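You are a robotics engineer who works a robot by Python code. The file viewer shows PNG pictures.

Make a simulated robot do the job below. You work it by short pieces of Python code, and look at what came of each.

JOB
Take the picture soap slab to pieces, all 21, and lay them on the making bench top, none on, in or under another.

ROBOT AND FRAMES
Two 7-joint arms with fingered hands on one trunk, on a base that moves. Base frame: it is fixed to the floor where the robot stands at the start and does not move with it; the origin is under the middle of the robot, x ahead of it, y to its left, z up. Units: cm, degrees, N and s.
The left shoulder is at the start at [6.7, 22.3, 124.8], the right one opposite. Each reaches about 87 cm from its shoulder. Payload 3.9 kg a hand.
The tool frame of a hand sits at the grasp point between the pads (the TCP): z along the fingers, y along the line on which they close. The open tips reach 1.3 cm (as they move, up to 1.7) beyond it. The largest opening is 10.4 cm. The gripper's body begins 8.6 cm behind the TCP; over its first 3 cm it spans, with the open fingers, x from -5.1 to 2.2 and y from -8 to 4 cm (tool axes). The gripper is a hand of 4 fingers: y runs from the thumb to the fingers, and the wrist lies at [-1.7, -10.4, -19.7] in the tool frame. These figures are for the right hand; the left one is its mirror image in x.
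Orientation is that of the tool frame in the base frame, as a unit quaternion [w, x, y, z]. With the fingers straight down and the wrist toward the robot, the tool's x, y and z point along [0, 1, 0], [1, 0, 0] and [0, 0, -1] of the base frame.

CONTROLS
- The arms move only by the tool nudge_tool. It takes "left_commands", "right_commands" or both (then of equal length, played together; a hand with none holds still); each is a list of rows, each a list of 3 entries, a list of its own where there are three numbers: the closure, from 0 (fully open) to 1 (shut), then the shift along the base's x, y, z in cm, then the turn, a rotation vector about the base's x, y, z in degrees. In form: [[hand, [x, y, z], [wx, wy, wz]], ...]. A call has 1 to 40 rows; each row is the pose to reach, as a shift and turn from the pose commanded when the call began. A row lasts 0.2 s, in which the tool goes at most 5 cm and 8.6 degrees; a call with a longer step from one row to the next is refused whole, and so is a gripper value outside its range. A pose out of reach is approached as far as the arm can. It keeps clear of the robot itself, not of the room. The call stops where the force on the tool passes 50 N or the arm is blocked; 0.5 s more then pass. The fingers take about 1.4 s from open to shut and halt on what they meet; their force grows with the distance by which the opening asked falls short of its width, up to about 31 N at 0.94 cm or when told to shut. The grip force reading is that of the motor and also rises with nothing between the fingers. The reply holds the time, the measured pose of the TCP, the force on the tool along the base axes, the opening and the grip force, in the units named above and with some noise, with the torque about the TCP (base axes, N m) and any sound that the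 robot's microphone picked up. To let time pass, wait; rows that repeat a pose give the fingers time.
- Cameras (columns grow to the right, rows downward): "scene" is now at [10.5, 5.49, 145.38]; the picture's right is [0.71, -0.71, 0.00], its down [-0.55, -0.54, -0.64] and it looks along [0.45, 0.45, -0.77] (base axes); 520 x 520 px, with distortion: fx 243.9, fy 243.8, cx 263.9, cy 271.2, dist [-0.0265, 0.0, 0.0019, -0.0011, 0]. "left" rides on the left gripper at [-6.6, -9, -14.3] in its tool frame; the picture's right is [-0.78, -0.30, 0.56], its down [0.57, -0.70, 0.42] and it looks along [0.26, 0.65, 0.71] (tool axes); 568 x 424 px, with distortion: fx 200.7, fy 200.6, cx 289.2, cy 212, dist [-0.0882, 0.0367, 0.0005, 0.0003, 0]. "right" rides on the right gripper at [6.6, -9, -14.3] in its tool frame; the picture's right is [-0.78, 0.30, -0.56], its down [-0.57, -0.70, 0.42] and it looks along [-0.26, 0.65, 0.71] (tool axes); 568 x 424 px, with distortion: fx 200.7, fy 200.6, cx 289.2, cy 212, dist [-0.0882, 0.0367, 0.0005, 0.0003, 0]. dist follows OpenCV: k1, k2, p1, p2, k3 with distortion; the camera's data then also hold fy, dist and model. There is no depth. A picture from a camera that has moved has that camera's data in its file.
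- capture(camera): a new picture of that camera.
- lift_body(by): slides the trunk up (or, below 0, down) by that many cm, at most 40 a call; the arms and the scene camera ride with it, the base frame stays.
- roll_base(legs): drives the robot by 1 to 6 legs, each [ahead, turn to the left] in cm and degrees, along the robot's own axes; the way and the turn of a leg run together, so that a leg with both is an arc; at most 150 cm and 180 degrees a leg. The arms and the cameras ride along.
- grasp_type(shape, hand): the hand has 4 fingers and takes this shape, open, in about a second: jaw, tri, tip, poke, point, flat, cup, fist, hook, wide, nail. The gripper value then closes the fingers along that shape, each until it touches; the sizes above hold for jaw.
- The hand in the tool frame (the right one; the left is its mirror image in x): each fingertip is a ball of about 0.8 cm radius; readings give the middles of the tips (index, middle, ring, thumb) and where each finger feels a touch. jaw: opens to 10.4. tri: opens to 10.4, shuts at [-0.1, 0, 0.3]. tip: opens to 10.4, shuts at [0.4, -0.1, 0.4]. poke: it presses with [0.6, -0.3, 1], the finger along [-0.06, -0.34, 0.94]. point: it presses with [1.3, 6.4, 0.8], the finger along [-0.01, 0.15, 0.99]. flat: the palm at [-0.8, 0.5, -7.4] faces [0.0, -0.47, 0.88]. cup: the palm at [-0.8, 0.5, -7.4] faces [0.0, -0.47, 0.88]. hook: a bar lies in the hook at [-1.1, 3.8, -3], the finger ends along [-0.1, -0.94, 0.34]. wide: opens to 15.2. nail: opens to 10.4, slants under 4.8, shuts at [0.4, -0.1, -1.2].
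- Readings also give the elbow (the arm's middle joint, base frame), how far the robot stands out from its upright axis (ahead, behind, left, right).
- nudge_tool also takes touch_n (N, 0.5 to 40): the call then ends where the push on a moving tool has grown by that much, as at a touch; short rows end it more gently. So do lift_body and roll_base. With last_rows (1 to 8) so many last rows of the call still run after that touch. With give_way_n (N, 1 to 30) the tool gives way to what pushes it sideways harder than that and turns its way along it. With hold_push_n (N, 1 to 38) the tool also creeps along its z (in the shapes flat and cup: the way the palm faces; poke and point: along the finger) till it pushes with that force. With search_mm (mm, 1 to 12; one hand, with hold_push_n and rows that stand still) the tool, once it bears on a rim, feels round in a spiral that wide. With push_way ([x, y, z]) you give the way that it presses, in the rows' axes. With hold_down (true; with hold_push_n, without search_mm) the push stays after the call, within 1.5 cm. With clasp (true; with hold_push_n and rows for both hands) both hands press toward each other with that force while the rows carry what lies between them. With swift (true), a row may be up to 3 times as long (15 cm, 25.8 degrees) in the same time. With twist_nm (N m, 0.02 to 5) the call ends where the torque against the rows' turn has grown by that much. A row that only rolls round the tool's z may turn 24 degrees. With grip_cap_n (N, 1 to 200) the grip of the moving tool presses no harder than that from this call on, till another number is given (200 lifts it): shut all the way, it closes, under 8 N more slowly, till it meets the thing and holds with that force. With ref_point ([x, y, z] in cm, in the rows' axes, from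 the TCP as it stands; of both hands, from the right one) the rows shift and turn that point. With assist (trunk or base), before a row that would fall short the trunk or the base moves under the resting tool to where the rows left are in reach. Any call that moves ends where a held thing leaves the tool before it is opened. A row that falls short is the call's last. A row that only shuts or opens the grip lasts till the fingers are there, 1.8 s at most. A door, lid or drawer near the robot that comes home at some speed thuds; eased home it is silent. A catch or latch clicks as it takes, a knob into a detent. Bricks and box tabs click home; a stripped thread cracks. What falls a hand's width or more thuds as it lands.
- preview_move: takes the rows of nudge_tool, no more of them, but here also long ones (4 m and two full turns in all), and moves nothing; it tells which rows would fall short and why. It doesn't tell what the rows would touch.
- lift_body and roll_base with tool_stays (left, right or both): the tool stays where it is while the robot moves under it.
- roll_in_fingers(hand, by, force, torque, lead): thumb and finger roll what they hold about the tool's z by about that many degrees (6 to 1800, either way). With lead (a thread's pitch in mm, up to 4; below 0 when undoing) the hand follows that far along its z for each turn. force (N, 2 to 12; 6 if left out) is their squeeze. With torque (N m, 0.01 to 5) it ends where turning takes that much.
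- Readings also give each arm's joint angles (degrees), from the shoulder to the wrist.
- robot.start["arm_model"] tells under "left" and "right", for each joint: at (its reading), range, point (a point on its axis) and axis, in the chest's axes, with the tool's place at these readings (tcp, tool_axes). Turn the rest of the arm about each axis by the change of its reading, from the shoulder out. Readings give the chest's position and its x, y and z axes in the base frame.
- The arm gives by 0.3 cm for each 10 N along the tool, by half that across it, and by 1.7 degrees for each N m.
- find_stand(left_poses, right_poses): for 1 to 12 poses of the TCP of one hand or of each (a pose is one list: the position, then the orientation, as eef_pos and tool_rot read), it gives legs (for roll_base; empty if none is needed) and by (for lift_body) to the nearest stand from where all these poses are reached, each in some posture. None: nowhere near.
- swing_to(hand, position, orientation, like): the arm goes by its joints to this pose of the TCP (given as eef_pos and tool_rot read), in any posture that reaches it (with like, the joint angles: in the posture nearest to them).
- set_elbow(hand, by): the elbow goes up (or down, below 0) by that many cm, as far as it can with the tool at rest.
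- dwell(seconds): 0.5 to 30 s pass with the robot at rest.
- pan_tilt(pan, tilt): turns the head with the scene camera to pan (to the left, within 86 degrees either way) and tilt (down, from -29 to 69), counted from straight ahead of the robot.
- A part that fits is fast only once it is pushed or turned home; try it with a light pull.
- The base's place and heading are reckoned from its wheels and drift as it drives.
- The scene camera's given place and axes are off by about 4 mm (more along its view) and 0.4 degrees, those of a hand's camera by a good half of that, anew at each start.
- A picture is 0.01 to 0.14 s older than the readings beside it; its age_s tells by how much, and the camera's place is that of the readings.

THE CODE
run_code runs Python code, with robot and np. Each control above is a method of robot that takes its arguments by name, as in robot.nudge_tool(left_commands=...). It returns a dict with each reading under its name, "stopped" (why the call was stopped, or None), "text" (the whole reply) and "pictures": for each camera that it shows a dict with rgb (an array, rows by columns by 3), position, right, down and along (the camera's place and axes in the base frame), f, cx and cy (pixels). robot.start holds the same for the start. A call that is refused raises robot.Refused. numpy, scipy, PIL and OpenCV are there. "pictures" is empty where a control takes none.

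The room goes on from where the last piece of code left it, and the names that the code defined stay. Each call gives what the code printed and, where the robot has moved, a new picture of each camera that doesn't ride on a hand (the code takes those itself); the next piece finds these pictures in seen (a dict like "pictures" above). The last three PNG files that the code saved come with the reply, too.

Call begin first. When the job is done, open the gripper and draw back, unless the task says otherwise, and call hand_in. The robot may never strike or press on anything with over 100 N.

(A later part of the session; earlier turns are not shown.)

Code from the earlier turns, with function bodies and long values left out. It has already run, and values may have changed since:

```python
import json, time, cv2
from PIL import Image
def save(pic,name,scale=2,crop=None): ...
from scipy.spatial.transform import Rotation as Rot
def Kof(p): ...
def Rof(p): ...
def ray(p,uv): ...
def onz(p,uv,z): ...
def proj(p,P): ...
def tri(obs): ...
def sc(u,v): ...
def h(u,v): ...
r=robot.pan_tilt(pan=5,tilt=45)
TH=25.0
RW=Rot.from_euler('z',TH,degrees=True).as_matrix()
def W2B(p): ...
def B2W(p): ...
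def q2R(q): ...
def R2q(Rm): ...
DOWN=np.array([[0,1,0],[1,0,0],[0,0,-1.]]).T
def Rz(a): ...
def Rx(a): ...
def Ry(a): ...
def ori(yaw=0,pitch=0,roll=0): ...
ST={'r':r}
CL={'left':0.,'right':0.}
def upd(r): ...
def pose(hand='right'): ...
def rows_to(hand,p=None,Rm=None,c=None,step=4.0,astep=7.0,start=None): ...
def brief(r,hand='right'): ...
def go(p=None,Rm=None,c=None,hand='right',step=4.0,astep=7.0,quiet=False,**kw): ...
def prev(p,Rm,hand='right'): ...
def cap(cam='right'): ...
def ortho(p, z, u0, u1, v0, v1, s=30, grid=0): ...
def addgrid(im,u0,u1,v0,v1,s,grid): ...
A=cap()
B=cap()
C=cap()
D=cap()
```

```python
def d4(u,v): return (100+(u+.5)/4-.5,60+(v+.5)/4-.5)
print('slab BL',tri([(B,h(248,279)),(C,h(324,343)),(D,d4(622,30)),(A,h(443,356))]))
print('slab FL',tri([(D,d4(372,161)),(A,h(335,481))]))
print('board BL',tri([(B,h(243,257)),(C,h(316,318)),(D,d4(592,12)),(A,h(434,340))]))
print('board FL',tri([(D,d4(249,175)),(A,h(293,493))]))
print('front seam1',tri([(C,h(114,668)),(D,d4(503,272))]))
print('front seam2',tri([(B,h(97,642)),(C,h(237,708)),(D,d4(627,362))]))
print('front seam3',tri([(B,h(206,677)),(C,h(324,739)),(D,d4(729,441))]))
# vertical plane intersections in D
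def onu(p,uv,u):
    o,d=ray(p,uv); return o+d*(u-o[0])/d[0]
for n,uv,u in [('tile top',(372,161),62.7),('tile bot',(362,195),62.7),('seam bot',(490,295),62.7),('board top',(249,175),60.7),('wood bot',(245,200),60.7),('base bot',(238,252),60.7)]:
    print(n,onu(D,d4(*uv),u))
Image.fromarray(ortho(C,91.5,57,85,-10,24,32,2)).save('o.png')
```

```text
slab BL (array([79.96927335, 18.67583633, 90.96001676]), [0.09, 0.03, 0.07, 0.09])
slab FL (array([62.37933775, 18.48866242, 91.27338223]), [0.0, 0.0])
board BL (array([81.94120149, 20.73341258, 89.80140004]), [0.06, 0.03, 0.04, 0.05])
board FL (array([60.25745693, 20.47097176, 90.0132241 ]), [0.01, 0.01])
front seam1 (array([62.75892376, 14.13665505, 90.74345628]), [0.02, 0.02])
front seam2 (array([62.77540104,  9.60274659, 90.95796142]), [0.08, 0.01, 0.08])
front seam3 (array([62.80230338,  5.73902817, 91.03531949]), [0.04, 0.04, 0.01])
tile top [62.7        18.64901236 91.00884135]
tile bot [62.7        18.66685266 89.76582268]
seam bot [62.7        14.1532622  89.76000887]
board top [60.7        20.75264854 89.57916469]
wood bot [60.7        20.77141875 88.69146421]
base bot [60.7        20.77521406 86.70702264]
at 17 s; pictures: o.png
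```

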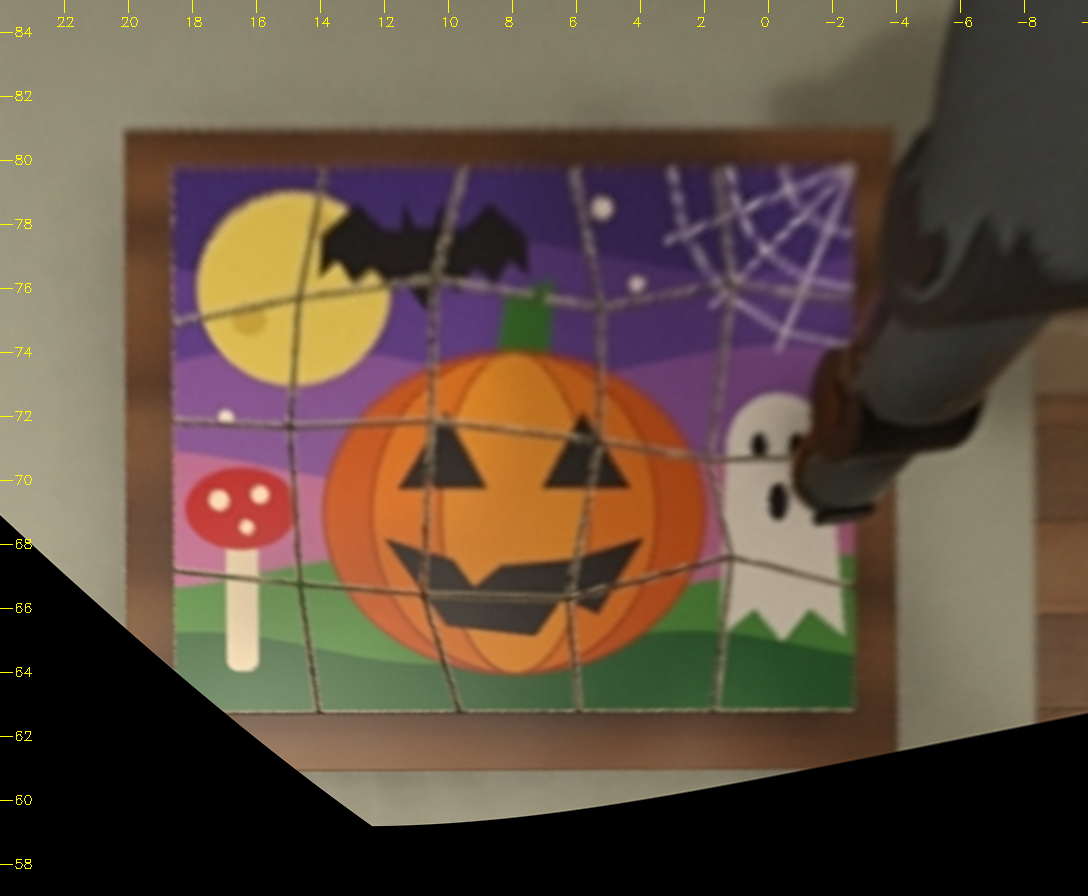

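```python
go([52,-5,104],ori())
go([55,-28,106],ori(30))
TIPS={}
for sh in ['tip','tri','nail']:
    upd(robot.grasp_type(shape=sh,hand='left')); TIPS[sh]=[]
    for c in [0,0.3,0.45,0.6,0.75,1.0]:
        r=upd(robot.nudge_tool(left_commands=[[c,[0,0,0],[0,0,0]]]*2))
        print(sh,c,r['left_grip_width'],r['left_grip_force'],r['left_fingertips']); TIPS[sh].append((c,r['left_grip_width'],r['left_fingertips']))
r=upd(robot.grasp_type(shape='poke',hand='left')); print(r['text'])
```

```text
t19 right p[ 52.5   -5.06 104.17] yaw0.3 F[-0.   0.2 -0.7] w10.36 g0.0  
t21 right p[ 54.59 -24.21 105.67] yaw24.1 F[-0.2  0.6  0.3] w10.36 g0.2  
tip 0 9.79 0.1 [[-1.11, 5.82, 0.36], [1.04, -0.25, -4.58], [2.97, -0.7, -5.37], [-0.02, -6.02, 0.03]]
tip 0.3 7.4 0.0 [[-1.09, 4.3, 0.43], [1.04, -0.25, -4.58], [2.97, -0.7, -5.37], [-0.01, -4.52, 0.29]]
tip 0.45 5.72 0.1 [[-1.01, 3.5, 0.38], [1.04, -0.25, -4.58], [2.97, -0.7, -5.37], [0.08, -3.7, 0.28]]
tip 0.6 4.08 0.1 [[-0.98, 2.76, 0.39], [1.04, -0.25, -4.58], [2.97, -0.7, -5.37], [0.01, -2.85, 0.32]]
tip 0.75 2.68 0.0 [[-0.91, 1.9, 0.36], [1.04, -0.25, -4.58], [2.97, -0.7, -5.37], [0.03, -2.21, 0.32]]
tip 1.0 0.0 30.5 [[-0.68, 0.13, 0.39], [1.06, -0.32, -4.64], [3.02, -0.64, -5.49], [0.07, -0.69, 0.2]]
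tri 0 10.3 0.1 [[-1.25, 5.75, 0.31], [1.11, 5.96, 0.36], [3.03, -0.71, -5.4], [0.07, -5.97, 0.01]]
tri 0.3 7.22 0.1 [[-1.17, 4.32, 0.35], [1.11, 4.37, 0.43], [3.03, -0.71, -5.4], [0.04, -4.46, 0.26]]
tri 0.45 5.53 0.0 [[-1.03, 3.66, 0.31], [1.14, 3.54, 0.42], [3.03, -0.71, -5.4], [-0.02, -3.5, 0.26]]
tri 0.6 4.05 0.0 [[-0.84, 2.77, 0.43], [1.11, 2.79, 0.38], [3.03, -0.71, -5.4], [-0.03, -2.92, 0.3]]
tri 0.75 2.47 0.0 [[-0.89, 1.91, 0.33], [1.07, 1.92, 0.31], [3.0, -0.7, -5.54], [0.01, -1.89, 0.15]]
tri 1.0 0.03 30.7 [[-0.67, 0.66, 0.27], [1.11, -0.04, 0.16], [3.04, -0.66, -5.65], [0.0, -0.11, 0.07]]
nail 0 9.54 0.0 [[-1.22, 5.53, 0.4], [1.1, -0.39, -4.57], [3.02, -0.68, -5.41], [0.03, -6.03, 0.09]]
nail 0.3 7.41 0.0 [[-1.05, 4.29, 0.42], [1.1, -0.39, -4.57], [3.02, -0.68, -5.41], [0.05, -4.54, 0.36]]
nail 0.45 5.74 0.0 [[-0.87, 2.57, -0.59], [1.12, -0.27, -4.87], [2.96, -0.72, -5.53], [-0.16, -2.79, -0.66]]
nail 0.6 4.22 0.0 [[-0.96, 2.77, -1.21], [1.13, -0.28, -4.62], [2.98, -0.78, -5.43], [-0.16, -2.92, -1.34]]
nail 0.75 2.58 0.0 [[-0.91, 1.89, -1.19], [1.13, -0.28, -4.62], [2.98, -0.78, -5.43], [-0.11, -2.2, -1.34]]
nail 1.0 0.02 31.4 [[-0.75, 0.21, -1.26], [1.07, -0.27, -4.69], [3.01, -0.74, -5.57], [-0.03, -0.74, -1.32]]
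t: 50.4
left_eef_pos: [17.19, 58.14, 116.5]
left_tool_rot: [0.0, 0.533, 0.846, 0.0]
left_ft_force: [-0.1, 0.3, 0.6]
left_ft_torque: [-0.03, 0.01, 0.01]
left_grip_width: 0.02
left_grip_force: 0.0
left_shape: poke
left_fingertips: [[-0.61, -0.27, 0.16], [1.21, -0.26, -4.14], [3.02, -0.65, -4.88], [-1.7, 0.16, -3.43]]
left_joint angles: [-10.0, 57.6, 44.7, 133.9, 71.7, -99.6, 16.8]
left_elbow: [-15.67, 45.5, 111.28]
right_eef_pos: [59.7, 1.12, 105.68]
right_tool_rot: [0.003, 0.349, 0.937, -0.002]
right_ft_force: [0.2, -0.9, 0.1]
right_ft_torque: [0.01, -0.02, -0.02]
right_grip_width: 10.36
right_grip_force: 0.0
right_shape: jaw
right_fingertips: [[1.22, 5.92, 0.3], [-1.05, 5.91, 0.39], [-3.54, 5.97, 0.04], [-0.01, -5.94, 0.05]]
right_joint angles: [51.8, 93.0, -53.8, 108.5, -88.8, 46.5, -172.4]
right_elbow: [36.94, -37.45, 129.61]
trunk travel left (down, up): [-70.0, 24.0]
robot x, y, heading: [-0.35, 0.01, 25.5]
stands out: [62.3, 24.2, 55.0, 56.7]
chest position: [-0.04, 0.06, 125.02]
chest axes: [[0.9015, 0.4328, 0.0], [-0.4328, 0.9015, 0.0], [0.0, 0.0001, 1.0]]
head pan, tilt: [5.1, 45.0]
at 50 s; pictures: scene
```

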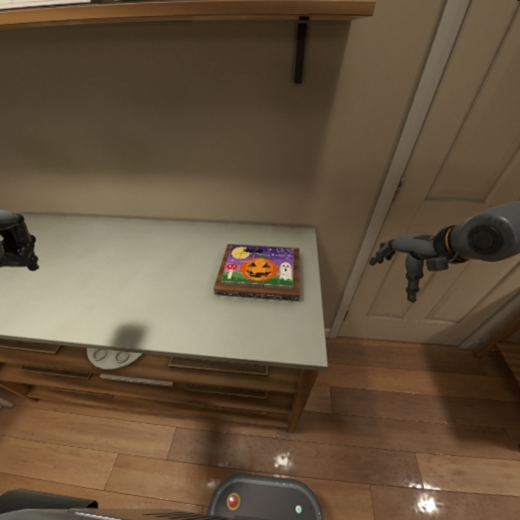

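```python
go([58,30,106],ori(-30),hand='left')
print(ST['r']['left_joint angles'],B2W(ST['r']['left_elbow']))
for p_ in [(64,16,91),(64,0,91),(78,0,91),(78,17,91),(48,30,88),(48,55,88),(80,50,88),(80,30,88)]:
    for y in (20,0,-45,-90,-110):
        t=robot.preview_move(left_commands=rows_to('left',p_,ori(y)))['text']
        print(p_,y,t.split('\n')[0][:200])
O=cap('right'); save(O,'r.png')
```

```text
t52 left p[ 58.03  30.04 105.81] yaw-29.8 F[-0.5 -0.2  0.7] w0.02 g0.1  
[22.5, 58.9, -8.6, 112.9, 66.8, -76.8, 2.7] [ 18.16437948  46.31252442 112.42      ]
(64, 16, 91) 20 every row is in reach
(64, 16, 91) 0 every row is in reach
(64, 16, 91) -45 every row is in reach
(64, 16, 91) -90 every row is in reach
(64, 16, 91) -110 every row is in reach
(64, 0, 91) 20 every row is in reach
(64, 0, 91) 0 every row is in reach
(64, 0, 91) -45 every row is in reach
(64, 0, 91) -90 every row is in reach
(64, 0, 91) -110 every row is in reach
(78, 0, 91) 20 left hand would fall short: row 10 (row 10: the arm is stretched; short by 1.5 cm and 2.0 degrees; the last pose is in reach with the trunk moved by -5.0 cm; with assist the robot looks for a place fr
(78, 0, 91) 0 every row is in reach
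(78, 0, 91) -45 left hand would fall short: row 10 (row 10: the arm is stretched; short by 2.7 cm and 1.0 degrees; the last pose is in reach with the trunk moved by -15.0 cm; with assist the robot looks for a place f
(78, 0, 91) -90 left hand would fall short: row 8, 9, 10 (row 8: the arm is stretched; short by 1.8 cm and 3.0 degrees; no clear posture reaches the last pose from here; it does with the base 20.0 cm ahead and 0.0 to
(78, 0, 91) -110 left hand would fall short: row 9, 10, 11, 12 (row 9: the arm is stretched; short by 2.7 cm and 6.0 degrees; no clear posture reaches the last pose from here; it does with the base 20.0 cm ahead and 0
(78, 17, 91) 20 every row is in reach
(78, 17, 91) 0 every row is in reach
(78, 17, 91) -45 left hand would fall short: row 8 (row 8: the arm is stretched; short by 0.8 cm and 0.0 degrees; the last pose is in reach with the trunk moved by -5.0 cm; with assist the robot looks for a place from
(78, 17, 91) -90 left hand would fall short: row 7, 8, 9 (row 7: the arm is stretched; short by 1.2 cm and 2.0 degrees; no clear posture reaches the last pose from here; it does with the base 20.0 cm ahead and 0.0 to 
(78, 17, 91) -110 left hand would fall short: row 8, 9, 10, 11, 12 (row 8: the arm is stretched; short by 0.5 cm and 1.0 degrees; no clear posture reaches the last pose from here; it does with the base 20.0 cm ahead an
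(48, 30, 88) 20 every row is in reach
(48, 30, 88) 0 every row is in reach
(48, 30, 88) -45 every row is in reach
(48, 30, 88) -90 every row is in reach
(48, 30, 88) -110 every row is in reach
(48, 55, 88) 20 every row is in reach
(48, 55, 88) 0 every row is in reach
(48, 55, 88) -45 every row is in reach
(48, 55, 88) -90 every row is in reach
(48, 55, 88) -110 every row is in reach
(80, 50, 88) 20 left hand would fall short: row 8, 9 (row 8: the arm is stretched; short by 1.5 cm and 2.0 degrees; no clear posture reaches the last pose from here; it does with the base 10.0 cm ahead and 0.0 to the
(80, 50, 88) 0 left hand would fall short: row 8, 9 (row 8: the arm is stretched; short by 3.1 cm and 3.0 degrees; no clear posture reaches the last pose from here; it does with the base 10.0 cm ahead and 0.0 to the
(80, 50, 88) -45 left hand would fall short: row 6, 7, 8, 9 (row 6: the arm is stretched; short by 1.0 cm and 0.0 degrees; no clear posture reaches the last pose from here; it does with the base 20.0 cm ahead and 0.0 
(80, 50, 88) -90 left hand would fall short: row 5, 6, 7, 8, 9 (row 5: the arm is stretched; short by 1.4 cm and 2.0 degrees; no clear posture reaches the last pose from here; it does with the base 30.0 cm ahead and 0
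(80, 50, 88) -110 left hand would fall short: row 6, 7, 8, 9, 10, 11, 12 (row 6: the arm is stretched; short by 0.9 cm and 2.0 degrees; no clear posture reaches the last pose from here; it does with the base 30.0 cm ah
(80, 30, 88) 20 every row is in reach
(80, 30, 88) 0 every row is in reach
(80, 30, 88) -45 left hand would fall short: row 7, 8 (row 7: the arm is stretched; short by 1.9 cm and 1.0 degrees; no clear posture reaches the last pose from here; it does with the base 10.0 cm ahead and 0.0 to the
(80, 30, 88) -90 left hand would fall short: row 6, 7, 8, 9 (row 6: the arm is stretched; short by 1.2 cm and 2.0 degrees; no clear posture reaches the last pose from here; it does with the base 20.0 cm ahead and 0.0 
(80, 30, 88) -110 left hand would fall short: row 7, 8, 9, 10, 11, 12 (row 7: the arm is stretched; short by 0.6 cm and 2.0 degrees; no clear posture reaches the last pose from here; it does with the base 20.0 cm ahead
at 52 s; pictures: scene, r.png
```

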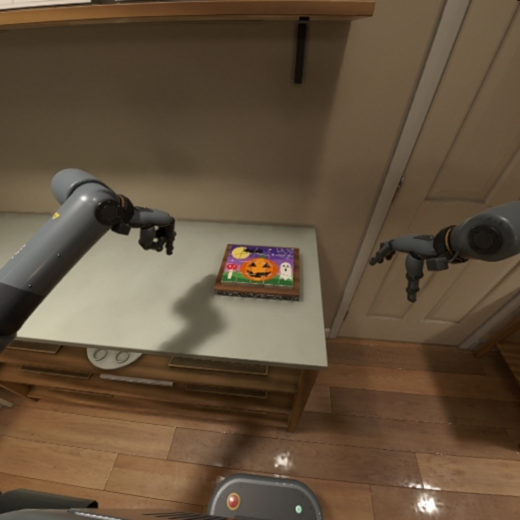

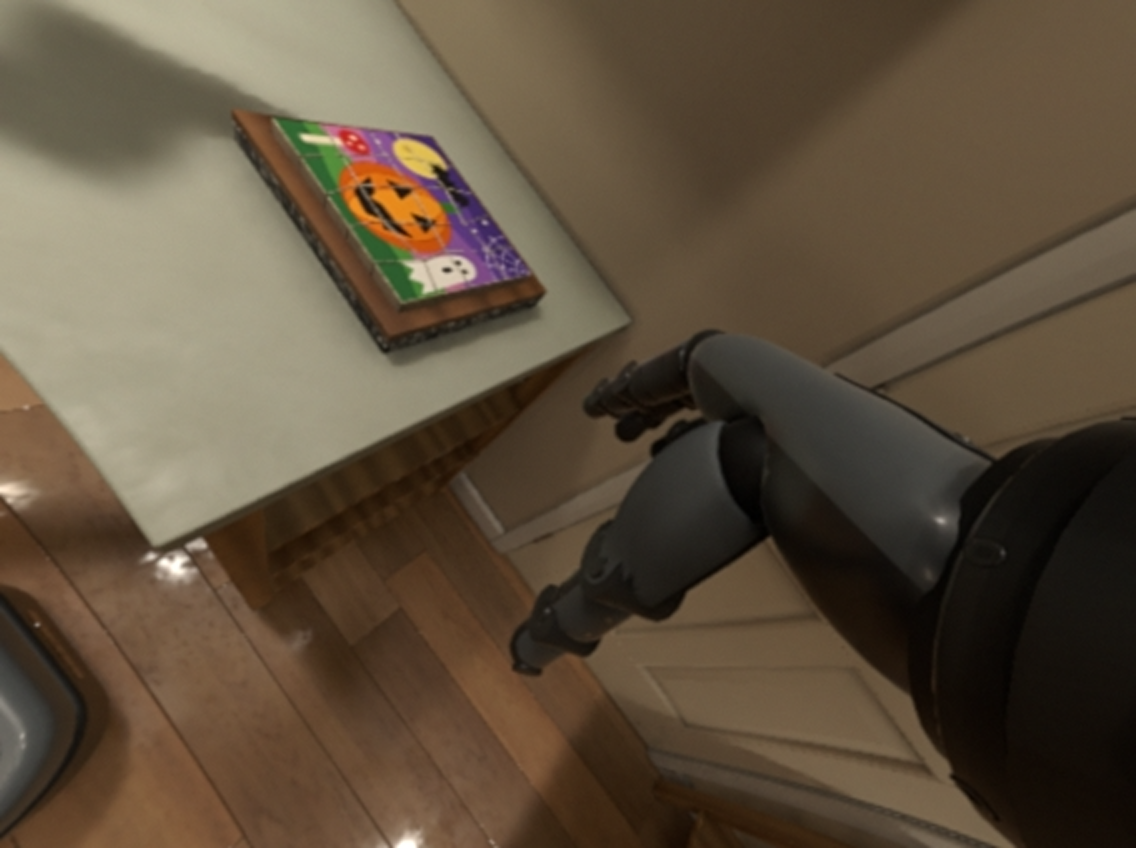

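```python
S=cap('scene')
print('bench corners',onz(S,(327,366),86.7),onz(S,(2,336),86.7),onz(S,(316,227),86.7),onz(O,h(152,545),86.7),onz(O,h(631,321),86.7))
for z in (15,25,35): print('base front',z,onz(S,(265,476),z),onz(O,h(85,715),z))
print('leg foot',onz(S,(290,430),0),onz(O,h(255,610),0))
```

```text
bench corners [ 40.76536092 -12.23109739  86.7       ] [39.8189279  77.43680342 86.7       ] [101.27398223 -12.53417297  86.7       ] [ 41.56643107 -12.32423104  86.7       ] [ 99.28836909 -12.05010575  86.7       ]
base front 15 [23.61791762  1.37879939 15.        ] [ 23.28645674 -12.55506913  15.        ]
base front 25 [22.81781194  1.34299859 25.        ] [ 25.20179971 -13.42536604  25.        ]
base front 35 [22.01770627  1.3071978  35.        ] [ 27.11714268 -14.29566295  35.        ]
leg foot [44.68573577 -9.60395308  0.        ] [ 44.1688227  -11.54158201   0.        ]
at 52 s; pictures: none, as the robot has not moved
```

```python
r=upd(robot.roll_base(legs=[[9,0]])); print(r['stopped'],r['robot x, y, heading']); brief(r,'left'); brief(r,'right')
upd(robot.grasp_type(shape='tri',hand='left')); CL['left']=0.
_go=go
def go(p=None,Rm=None,c=None,hand='left',settle=0,**kw):
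    step=kw.pop('step',4.0); astep=kw.pop('astep',7.0); quiet=kw.pop('quiet',False)
    rows=rows_to(hand,p,Rm,c,step,astep); rows+= [rows[-1]]*settle
    if c is not None: CL[hand]=c
    r=upd(robot.nudge_tool(**{hand+'_commands':rows},**kw))
    if not quiet or r['stopped']: brief(r,hand)
    return r
go([72,14,101],ori(0),settle=3); E=cap('left')
go([70,20,98],ori(0),settle=3); F=cap('left')
Image.fromarray(ortho(E,91.0,57,85,-10,24,32,2)).save('o.png')
Image.fromarray(ortho(F,91.0,57,85,-10,24,32,2)).save('o2.png')
save(F,'l.png')
```

```text
None [8.02, 3.85, 25.5]
t54 left p[ 67.33  30.08 105.62] yaw-29.9 F[ 0.8  0.1 -1.1] w0.02 g0.2  
t54 right p[ 63.63 -24.23 105.44] yaw24.1 F[ 0.  -0.7  0.2] w10.36 g0.1  
t57 left p[ 72.41  14.07 100.72] yaw-0.3 F[0.7 0.  0.6] w10.29 g0.0  
t59 left p[69.78 19.96 97.87] yaw0.3 F[ 0.7  0.1 -0.1] w10.29 g0.0
at 59 s; pictures: scene, o.png, o2.png, l.png
```

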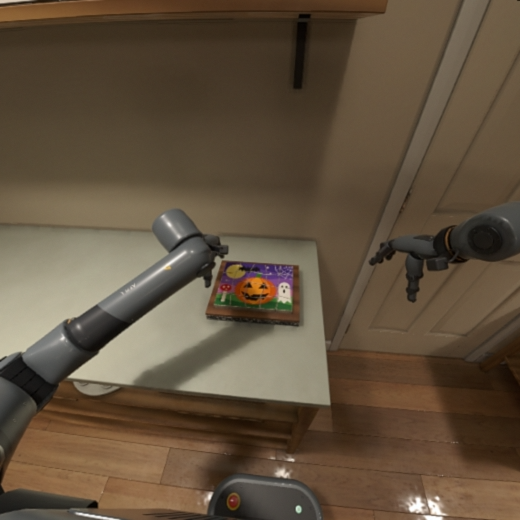

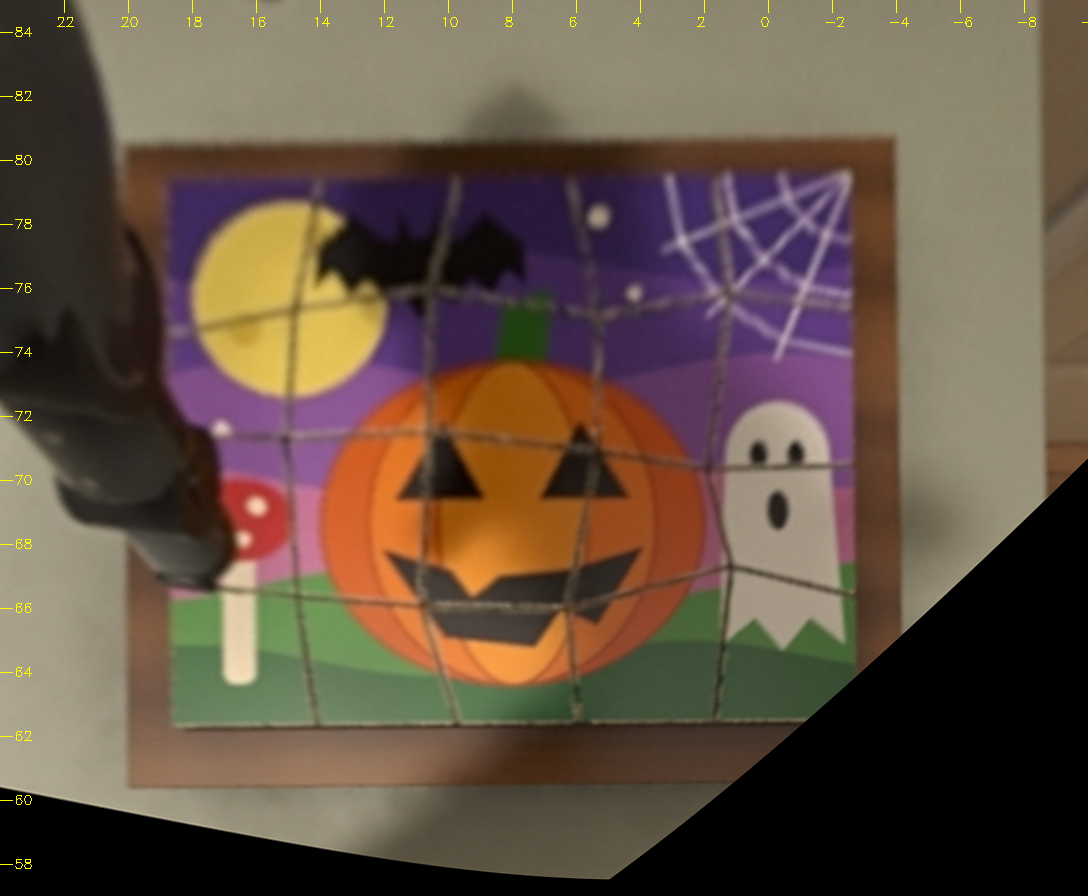

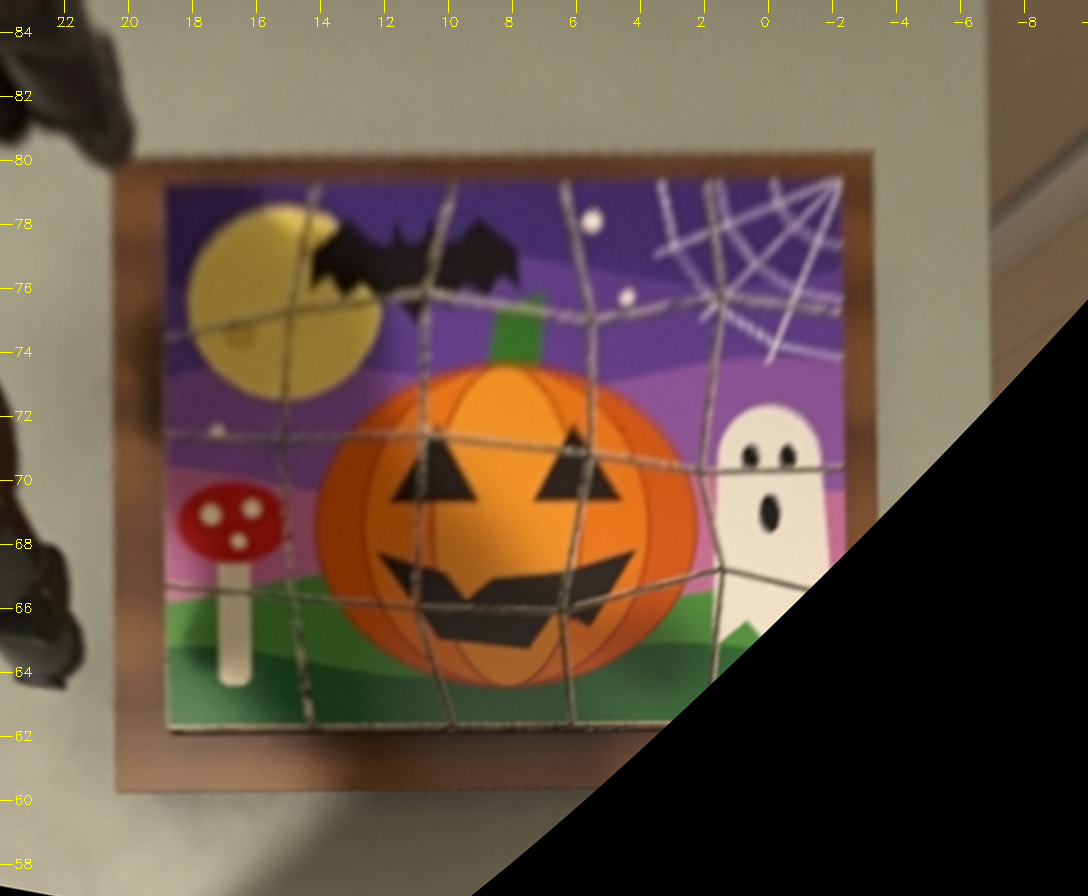

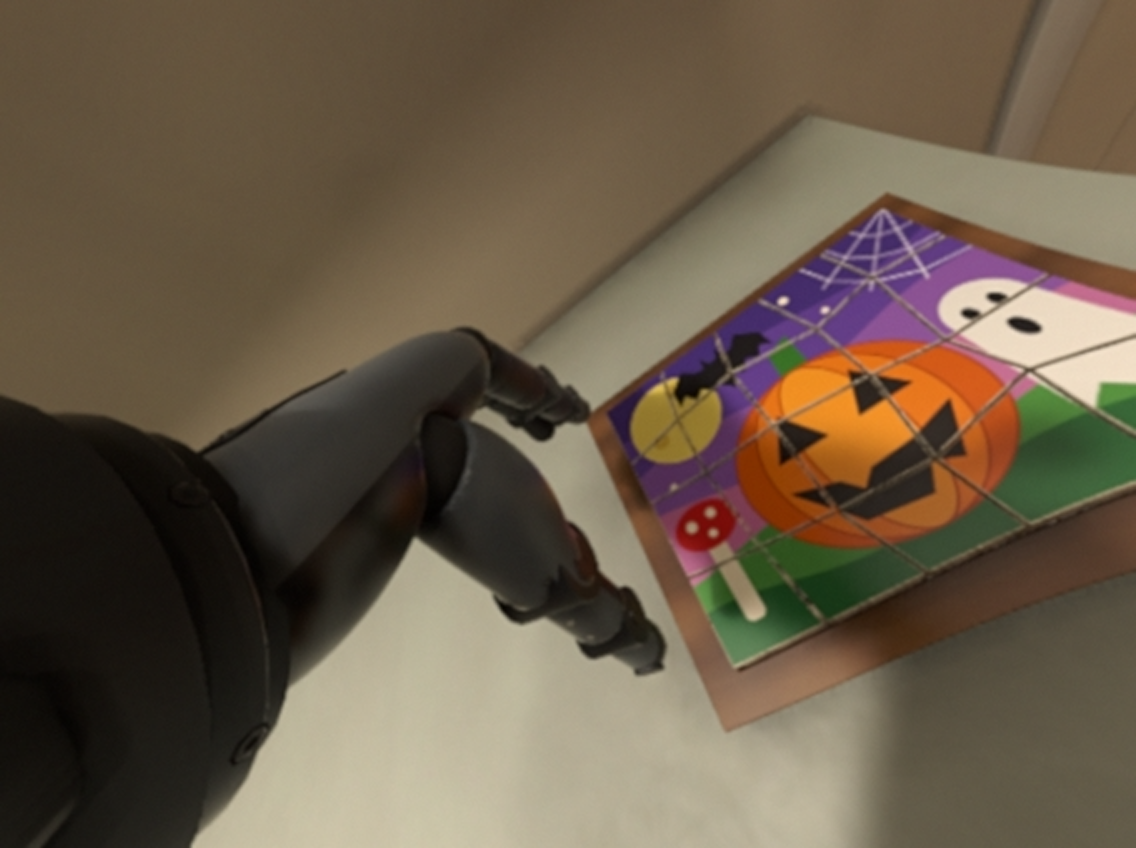

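```python
px=[[(171,727),(317,724),(458,722),(578,721),(715,720),(857,719)],
[(170,586),(298,596),(425,605),(570,606),(731,566),(855,593)],
[(169,436),(288,437),(429,431),(598,448),(710,468),(853,463)],
[(168,333),(296,309),(432,289),(598,315),(729,294),(852,305)],
[(167,181),(319,179),(458,176),(572,175),(719,173),(851,172)]]
NODE=np.array([[(85-y/32,24-x/32) for x,y in row] for row in px])
def quad(i,j): return np.array([NODE[i,j],NODE[i,j+1],NODE[i+1,j+1],NODE[i+1,j]])  # FL,FR,BR,BL
def cen(q):
    m=cv2.moments(q.astype(np.float32)); return np.array([m['m10']/m['m00'],m['m01']/m['m00']])
print(cen(quad(0,0)))
upd(robot.grasp_type(shape='poke',hand='left')); print(ST['r']['left_fingertips']); 
c0=cen(quad(0,0))
tipoff=ori(0)@np.array([-0.6,-0.3,1.0])
P=np.array([c0[0]+0.3,c0[1]-0.3,91.0])-tipoff
go(P+[0,0,1.5],ori(0),settle=2)
print(ST['r']['left_fingertips'])
r=go(P+[0,0,-0.8],ori(0),step=0.15,touch_n=1.5)
print(r['text'])
save(cap('left'),'l.png')
```

```text
[64.38201836 16.56340905]
[[-0.58, -0.44, 0.14], [1.12, -0.3, -4.28], [2.99, -0.75, -5.09], [-1.75, 0.34, -3.32]]
t62 left p[64.78 16.66 93.33] yaw-0.1 F[0.1 0.4 0.1] w0.0 g0.1  
[[-0.55, -1.03, -0.12], [1.06, -0.28, -4.61], [3.07, -0.68, -5.43], [-1.66, -0.18, -3.36]]
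t65 left p[65.11 17.2  91.67] yaw-0.1 F[-0.4 -0.1 -0.4] w0.0 g0.1  
t: 65.1
left_eef_pos: [51.74, 43.1, 91.67]
left_tool_rot: [0.0, 0.538, 0.843, 0.0]
left_ft_force: [-0.3, -0.3, -0.4]
left_ft_torque: [0.0, 0.01, 0.02]
left_grip_width: 0.0
left_grip_force: 0.1
left_shape: poke
left_fingertips: [[-0.63, -1.13, -0.26], [1.06, -0.28, -4.61], [3.07, -0.68, -5.43], [-1.66, -0.18, -3.36]]
left_joint angles: [20.3, 42.9, -38.4, 115.5, 17.9, -75.8, 52.3]
left_elbow: [7.99, 48.13, 104.9]
right_eef_pos: [67.6, 4.78, 105.84]
right_tool_rot: [0.004, 0.35, 0.937, -0.002]
right_ft_force: [0.6, 0.1, -0.3]
right_ft_torque: [-0.05, 0.01, 0.0]
right_grip_width: 10.36
right_grip_force: 0.0
right_shape: jaw
right_fingertips: [[1.22, 5.92, 0.3], [-1.05, 5.91, 0.39], [-3.54, 5.97, 0.04], [-0.01, -5.94, 0.05]]
right_joint angles: [51.9, 93.0, -53.7, 108.5, -88.7, 46.6, -172.4]
right_elbow: [44.93, -33.72, 129.58]
left joints allow a turn about the tool's z of: [220.0, -60.0]
trunk travel left (down, up): [-70.3, 23.7]
robot x, y, heading: [8.0, 3.84, 25.5]
stands out: [62.4, 24.4, 47.6, 56.7]
chest position: [8.08, 3.89, 124.94]
chest axes: [[0.9021, 0.4315, -0.0002], [-0.4315, 0.9021, 0.0001], [0.0002, 0.0, 1.0]]
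head pan, tilt: [5.1, 45.0]
at 65 s; pictures: scene, l.png
```

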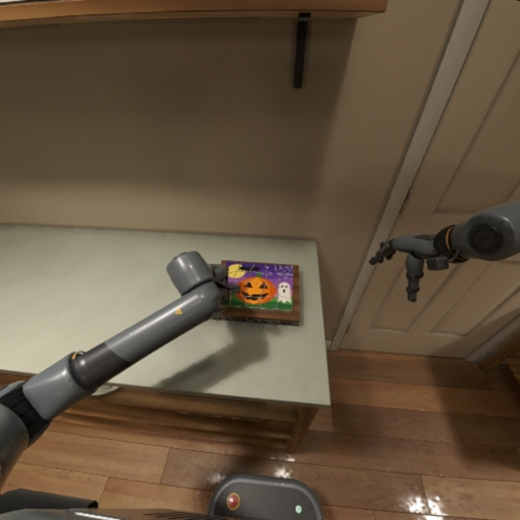

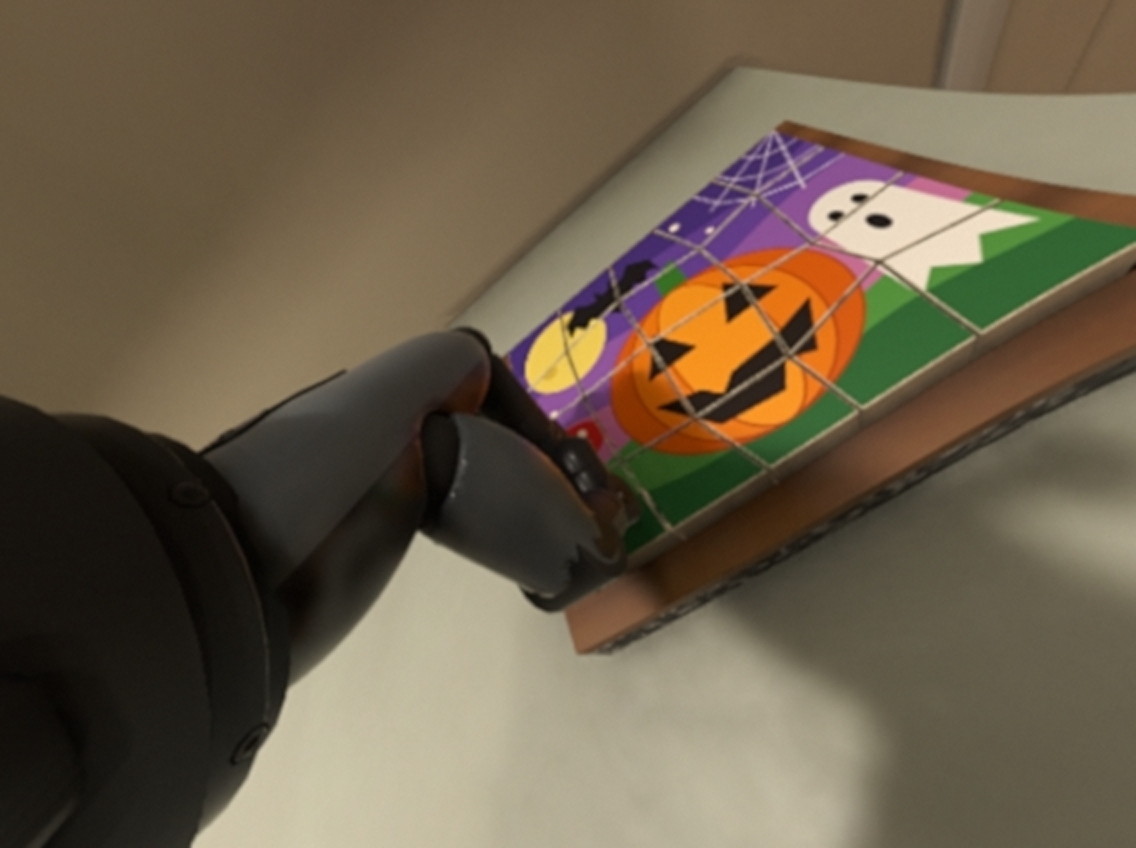

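```python
def raw(d,c=None,n=1,hold=0,rv=(0,0,0),hand='left',**kw):
    c=CL[hand] if c is None else c; CL[hand]=c
    d=W2B(d); rv=W2B(rv)
    rows=[[float(c),(d*i/n).tolist(),(rv*i/n).tolist()] for i in range(1,n+1)]; rows+=[rows[-1]]*hold
    return upd(robot.nudge_tool(**{hand+'_commands':rows},**kw))
def dw(s=0.5,hand='left'):
    r=upd(robot.dwell(seconds=s)); brief(r,hand); return r
dw(); dw()
brief(raw([0,0,3]),'left'); dw(); dw()
brief(raw([4,0,0]),'left'); dw(); dw()
brief(raw([0,4,0]),'left'); dw(); dw()
brief(raw([-4,-4,0],n=2),'left'); dw(); dw()
print(ST['r']['left_fingertips'])
```

```text
t66 left p[65.1  17.21 91.66] yaw-0.1 F[-0.5 -0.6  0.3] w0.0 g0.1  
t66 left p[65.1  17.22 91.66] yaw-0.1 F[-0.1  0.8 -1.1] w0.0 g0.1  
t67 left p[65.08 17.47 94.72] yaw-0.1 F[ 0.5 -0.4 -0.2] w0.0 g0.0  
t67 left p[65.11 17.48 94.68] yaw-0.1 F[-0.6  0.3  0.2] w0.0 g0.0  
t68 left p[65.11 17.48 94.67] yaw-0.1 F[-0.1 -0.4  0.2] w0.0 g0.1  
t69 left p[68.95 17.16 94.75] yaw-0.1 F[ 0.  -0.1 -0.2] w0.0 g0.2  
t70 left p[68.97 17.15 94.74] yaw-0.1 F[ 0.4  0.1 -0.5] w0.0 g0.1  
t70 left p[68.97 17.15 94.73] yaw-0.1 F[ 0.1 -0.7  0.4] w0.0 g0.1  
t72 left p[69.23 21.2  94.8 ] yaw-0.1 F[0.1 0.6 0.6] w0.0 g0.1  
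t72 left p[69.24 21.21 94.81] yaw-0.1 F[-0.   0.2  0.2] w0.0 g0.1  
t73 left p[69.23 21.22 94.8 ] yaw-0.1 F[0.  0.  0.4] w0.0 g0.0  
t74 left p[64.91 16.88 94.64] yaw-0.1 F[-0.4 -0.1 -0.2] w0.0 g0.1  
t74 left p[64.93 16.89 94.64] yaw-0.1 F[-0.5  0.1  0.7] w0.0 g0.2  
t75 left p[64.95 16.9  94.64] yaw-0.1 F[-0.1 -0.   0.3] w0.0 g0.0  
[[-0.63, -1.13, -0.26], [1.06, -0.28, -4.61], [3.07, -0.68, -5.43], [-1.66, -0.18, -3.36]]
at 75 s; pictures: scene
```

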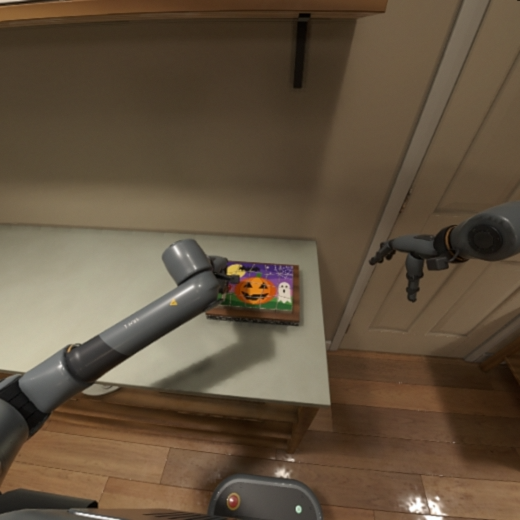

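```python
def tipW(k=0,hand='left'):
    p,Rm=pose(hand); return p+Rm@np.array(ST['r'][hand+'_fingertips'][k])
T=np.array([c0[0]+0.3,c0[1]-0.3]); d=T-tipW()[:2]
brief(raw([d[0],d[1],-2.2],n=2),'left'); print(tipW())
r=raw([0,0,-2],n=14,touch_n=1.5); brief(r,'left'); print(tipW()); print(r['text'][:900])
```

```text
t76 left p[65.68 17.17 92.49] yaw-0.1 F[-0.5  0.3  0.3] w0.0 g0.1  
[64.54952333 16.54280784 92.75      ]
t78 left p[65.91 17.02 91.35] yaw-0.1 F[ 0.8 -0.4  0.5] w0.0 g0.1 STOP:stopped in row 11 (left hand): the force on the tool changed by as much as was asked; the commanded pose now lies on the row's line, as far along as the tool got {'left_touch': [[-0.98, -0.74, 0.78], None, None, None]}
[64.81733767 16.40238451 91.49      ]
t: 78.2
left_eef_pos: [52.54, 43.28, 91.35]
left_tool_rot: [0.0, 0.538, 0.843, 0.0]
left_ft_force: [0.9, 0.0, 0.5]
left_ft_torque: [-0.02, 0.02, 0.01]
left_grip_width: 0.0
left_grip_force: 0.1
left_shape: poke
left_fingertips: [[-0.62, -1.09, -0.14], [1.06, -0.28, -4.61], [3.07, -0.68, -5.43], [-1.66, -0.18, -3.36]]
left_touch: [[-0.98, -0.74, 0.78], -, -, -]
left_joint angles: [21.2, 41.9, -38.5, 113.4, 18.0, -75.0, 51.7]
left_elbow: [8.94, 48.03, 104.65]
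right_eef_pos: [67.57, 4.76, 105.84]
right_tool_rot: [0.004, 0.35, 0.937, -0.002]
right_ft_force: [-0.4, -1.0, 0.7]
right_ft_torque: [-0.01, 0.0, -0.01]
right_grip_width: 10.36
right_grip_force: 0.1
right_shape: jaw
right_fingertips: [[1.22, 5.92, 0.3], [-1.05, 5.91, 0.39], [-3.54, 5.97, 0.04], [-0.01, -5.94, 0.05]]
right_joint angles: [51.8, 93.0, -53.7, 108.5, -88.7, 46.6, -172.4]
right_elbow: [44.75, -33.89, 129.5]
left joints allow
at 78 s; pictures: scene
```

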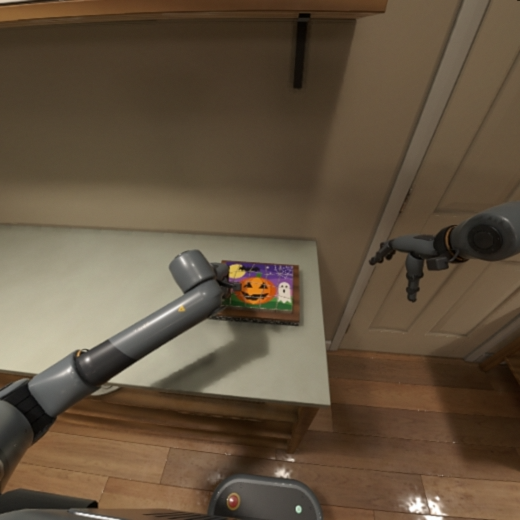

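```python
r=raw([0,0,0],n=1,hold=3,hold_push_n=3,push_way=[0,0,-1]); brief(r,'left'); print(tipW())
r=raw([-0.8,0.8,0],n=5,hold=1,hold_push_n=3,push_way=[0,0,-1]); brief(r,'left'); print(tipW())
r=raw([0,0,3],n=2); brief(r,'left')
go([70,20,98],ori(0),settle=1); G=cap('left')
Image.fromarray(ortho(G,91.0,57,85,-10,24,32,2)).save('o.png')
```

```text
t80 left p[65.88 17.   91.49] yaw-0.1 F[-1.4  0.   4.5] w0.0 g0.1  {'left_touch': [[-1.06, -0.65, 0.85], None, None, None]}
[65.14663383 16.45308783 91.50014179]
t81 left p[65.34 17.76 91.88] yaw-0.1 F[ 5.6 -2.1  2.6] w0.0 g0.0  {'left_touch': [[-0.75, 1.11, 1.24], None, None, None]}
[66.15960703 16.98913798 91.33547733]
t82 left p[65.04 18.02 94.73] yaw0.0 F[-0.6 -0.4  0.5] w0.0 g0.0  
t83 left p[69.85 19.82 97.82] yaw-0.3 F[-0.1 -0.5  0.4] w0.0 g0.1
at 83 s; pictures: scene, o.png
```

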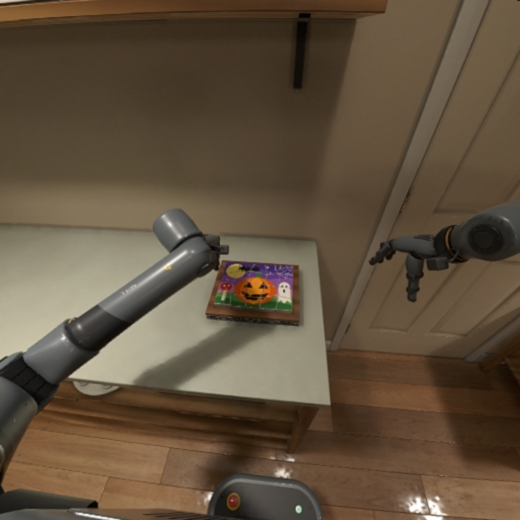

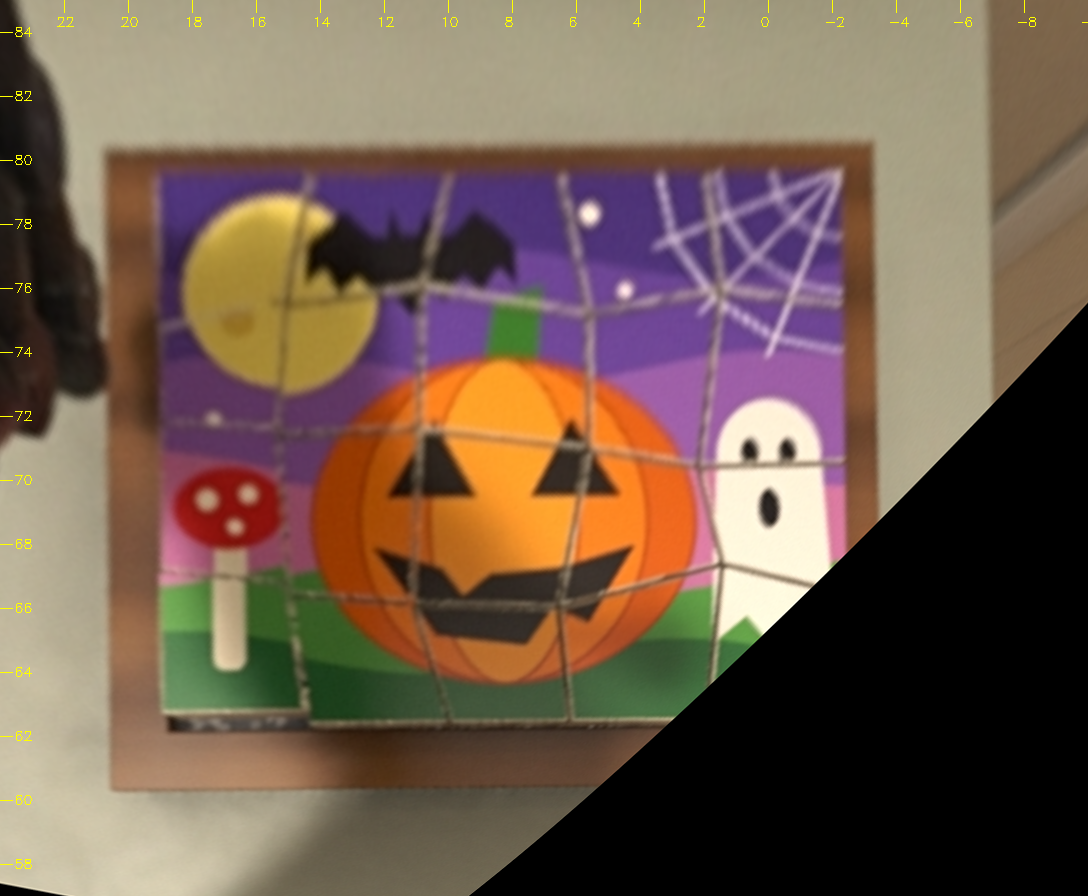

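```python
upd(robot.grasp_type(shape='tip',hand='left')); CL['left']=0.35
def capL():
    p=cap('left'); p['tp'],p['tR']=pose('left'); return p
VIEWS=[]
for p_,y in [((70,20,97),0),((72,12,100),0),((64,10,96),0),((72,16,97),-45),((66,6,96),-45),((75,10,96),-45),((78,12,97),-90),((72,4,96),-90),((66,16,96),25)]:
    go(p_,ori(y),settle=2,quiet=True); upd(robot.dwell(seconds=0.5)); brief(ST['r'],'left'); VIEWS.append(capL())
OR=[ortho(v,90.6,59,83,-6,22,16) for v in VIEWS]
Image.fromarray(np.vstack([np.hstack(OR[i:i+3]) for i in (0,3,6)])).save('o.png')
print(ST['r']['left_fingertips'],ST['r']['left_joint angles'])
save(VIEWS[4],'l.png',8,(230,150,380,340))
```

```text
t86 left p[70.03 20.09 97.22] yaw0.2 F[-0.1 -0.3  0. ] w6.68 g0.0  
t88 left p[72.12 12.15 99.71] yaw0.3 F[ 0.4 -0.2  0.7] w6.69 g0.1  
t89 left p[63.98  9.79 96.08] yaw-0.3 F[ 0.1 -0.9 -0.5] w6.69 g0.1  
t92 left p[71.96 16.07 97.04] yaw-44.6 F[0.5 0.2 0.3] w6.69 g0.1  
t94 left p[66.05  5.97 96.  ] yaw-45.1 F[ 0.2 -0.9  0.3] w6.69 g0.1  
t95 left p[75.01 10.07 96.31] yaw-45.1 F[0.2 0.4 0.1] w6.69 g0.2  
t98 left p[77.86 11.85 96.88] yaw-89.9 F[ 0.4 -0.7 -0.1] w6.69 g0.1  
t100 left p[72.07  3.97 95.79] yaw-89.9 F[ 0.  -0.9 -0.1] w6.69 g0.1  
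t104 left p[66.05 16.08 96.34] yaw24.9 F[ 0.5 -0.3 -0.4] w6.69 g0.1  
[[-0.97, 4.1, 0.43], [1.02, -0.37, -4.63], [3.07, -0.68, -5.43], [0.05, -4.26, 0.35]] [29.2, 34.9, -40.3, 112.8, 10.9, -98.1, 73.2]
at 104 s; pictures: scene, o.png, l.png
```

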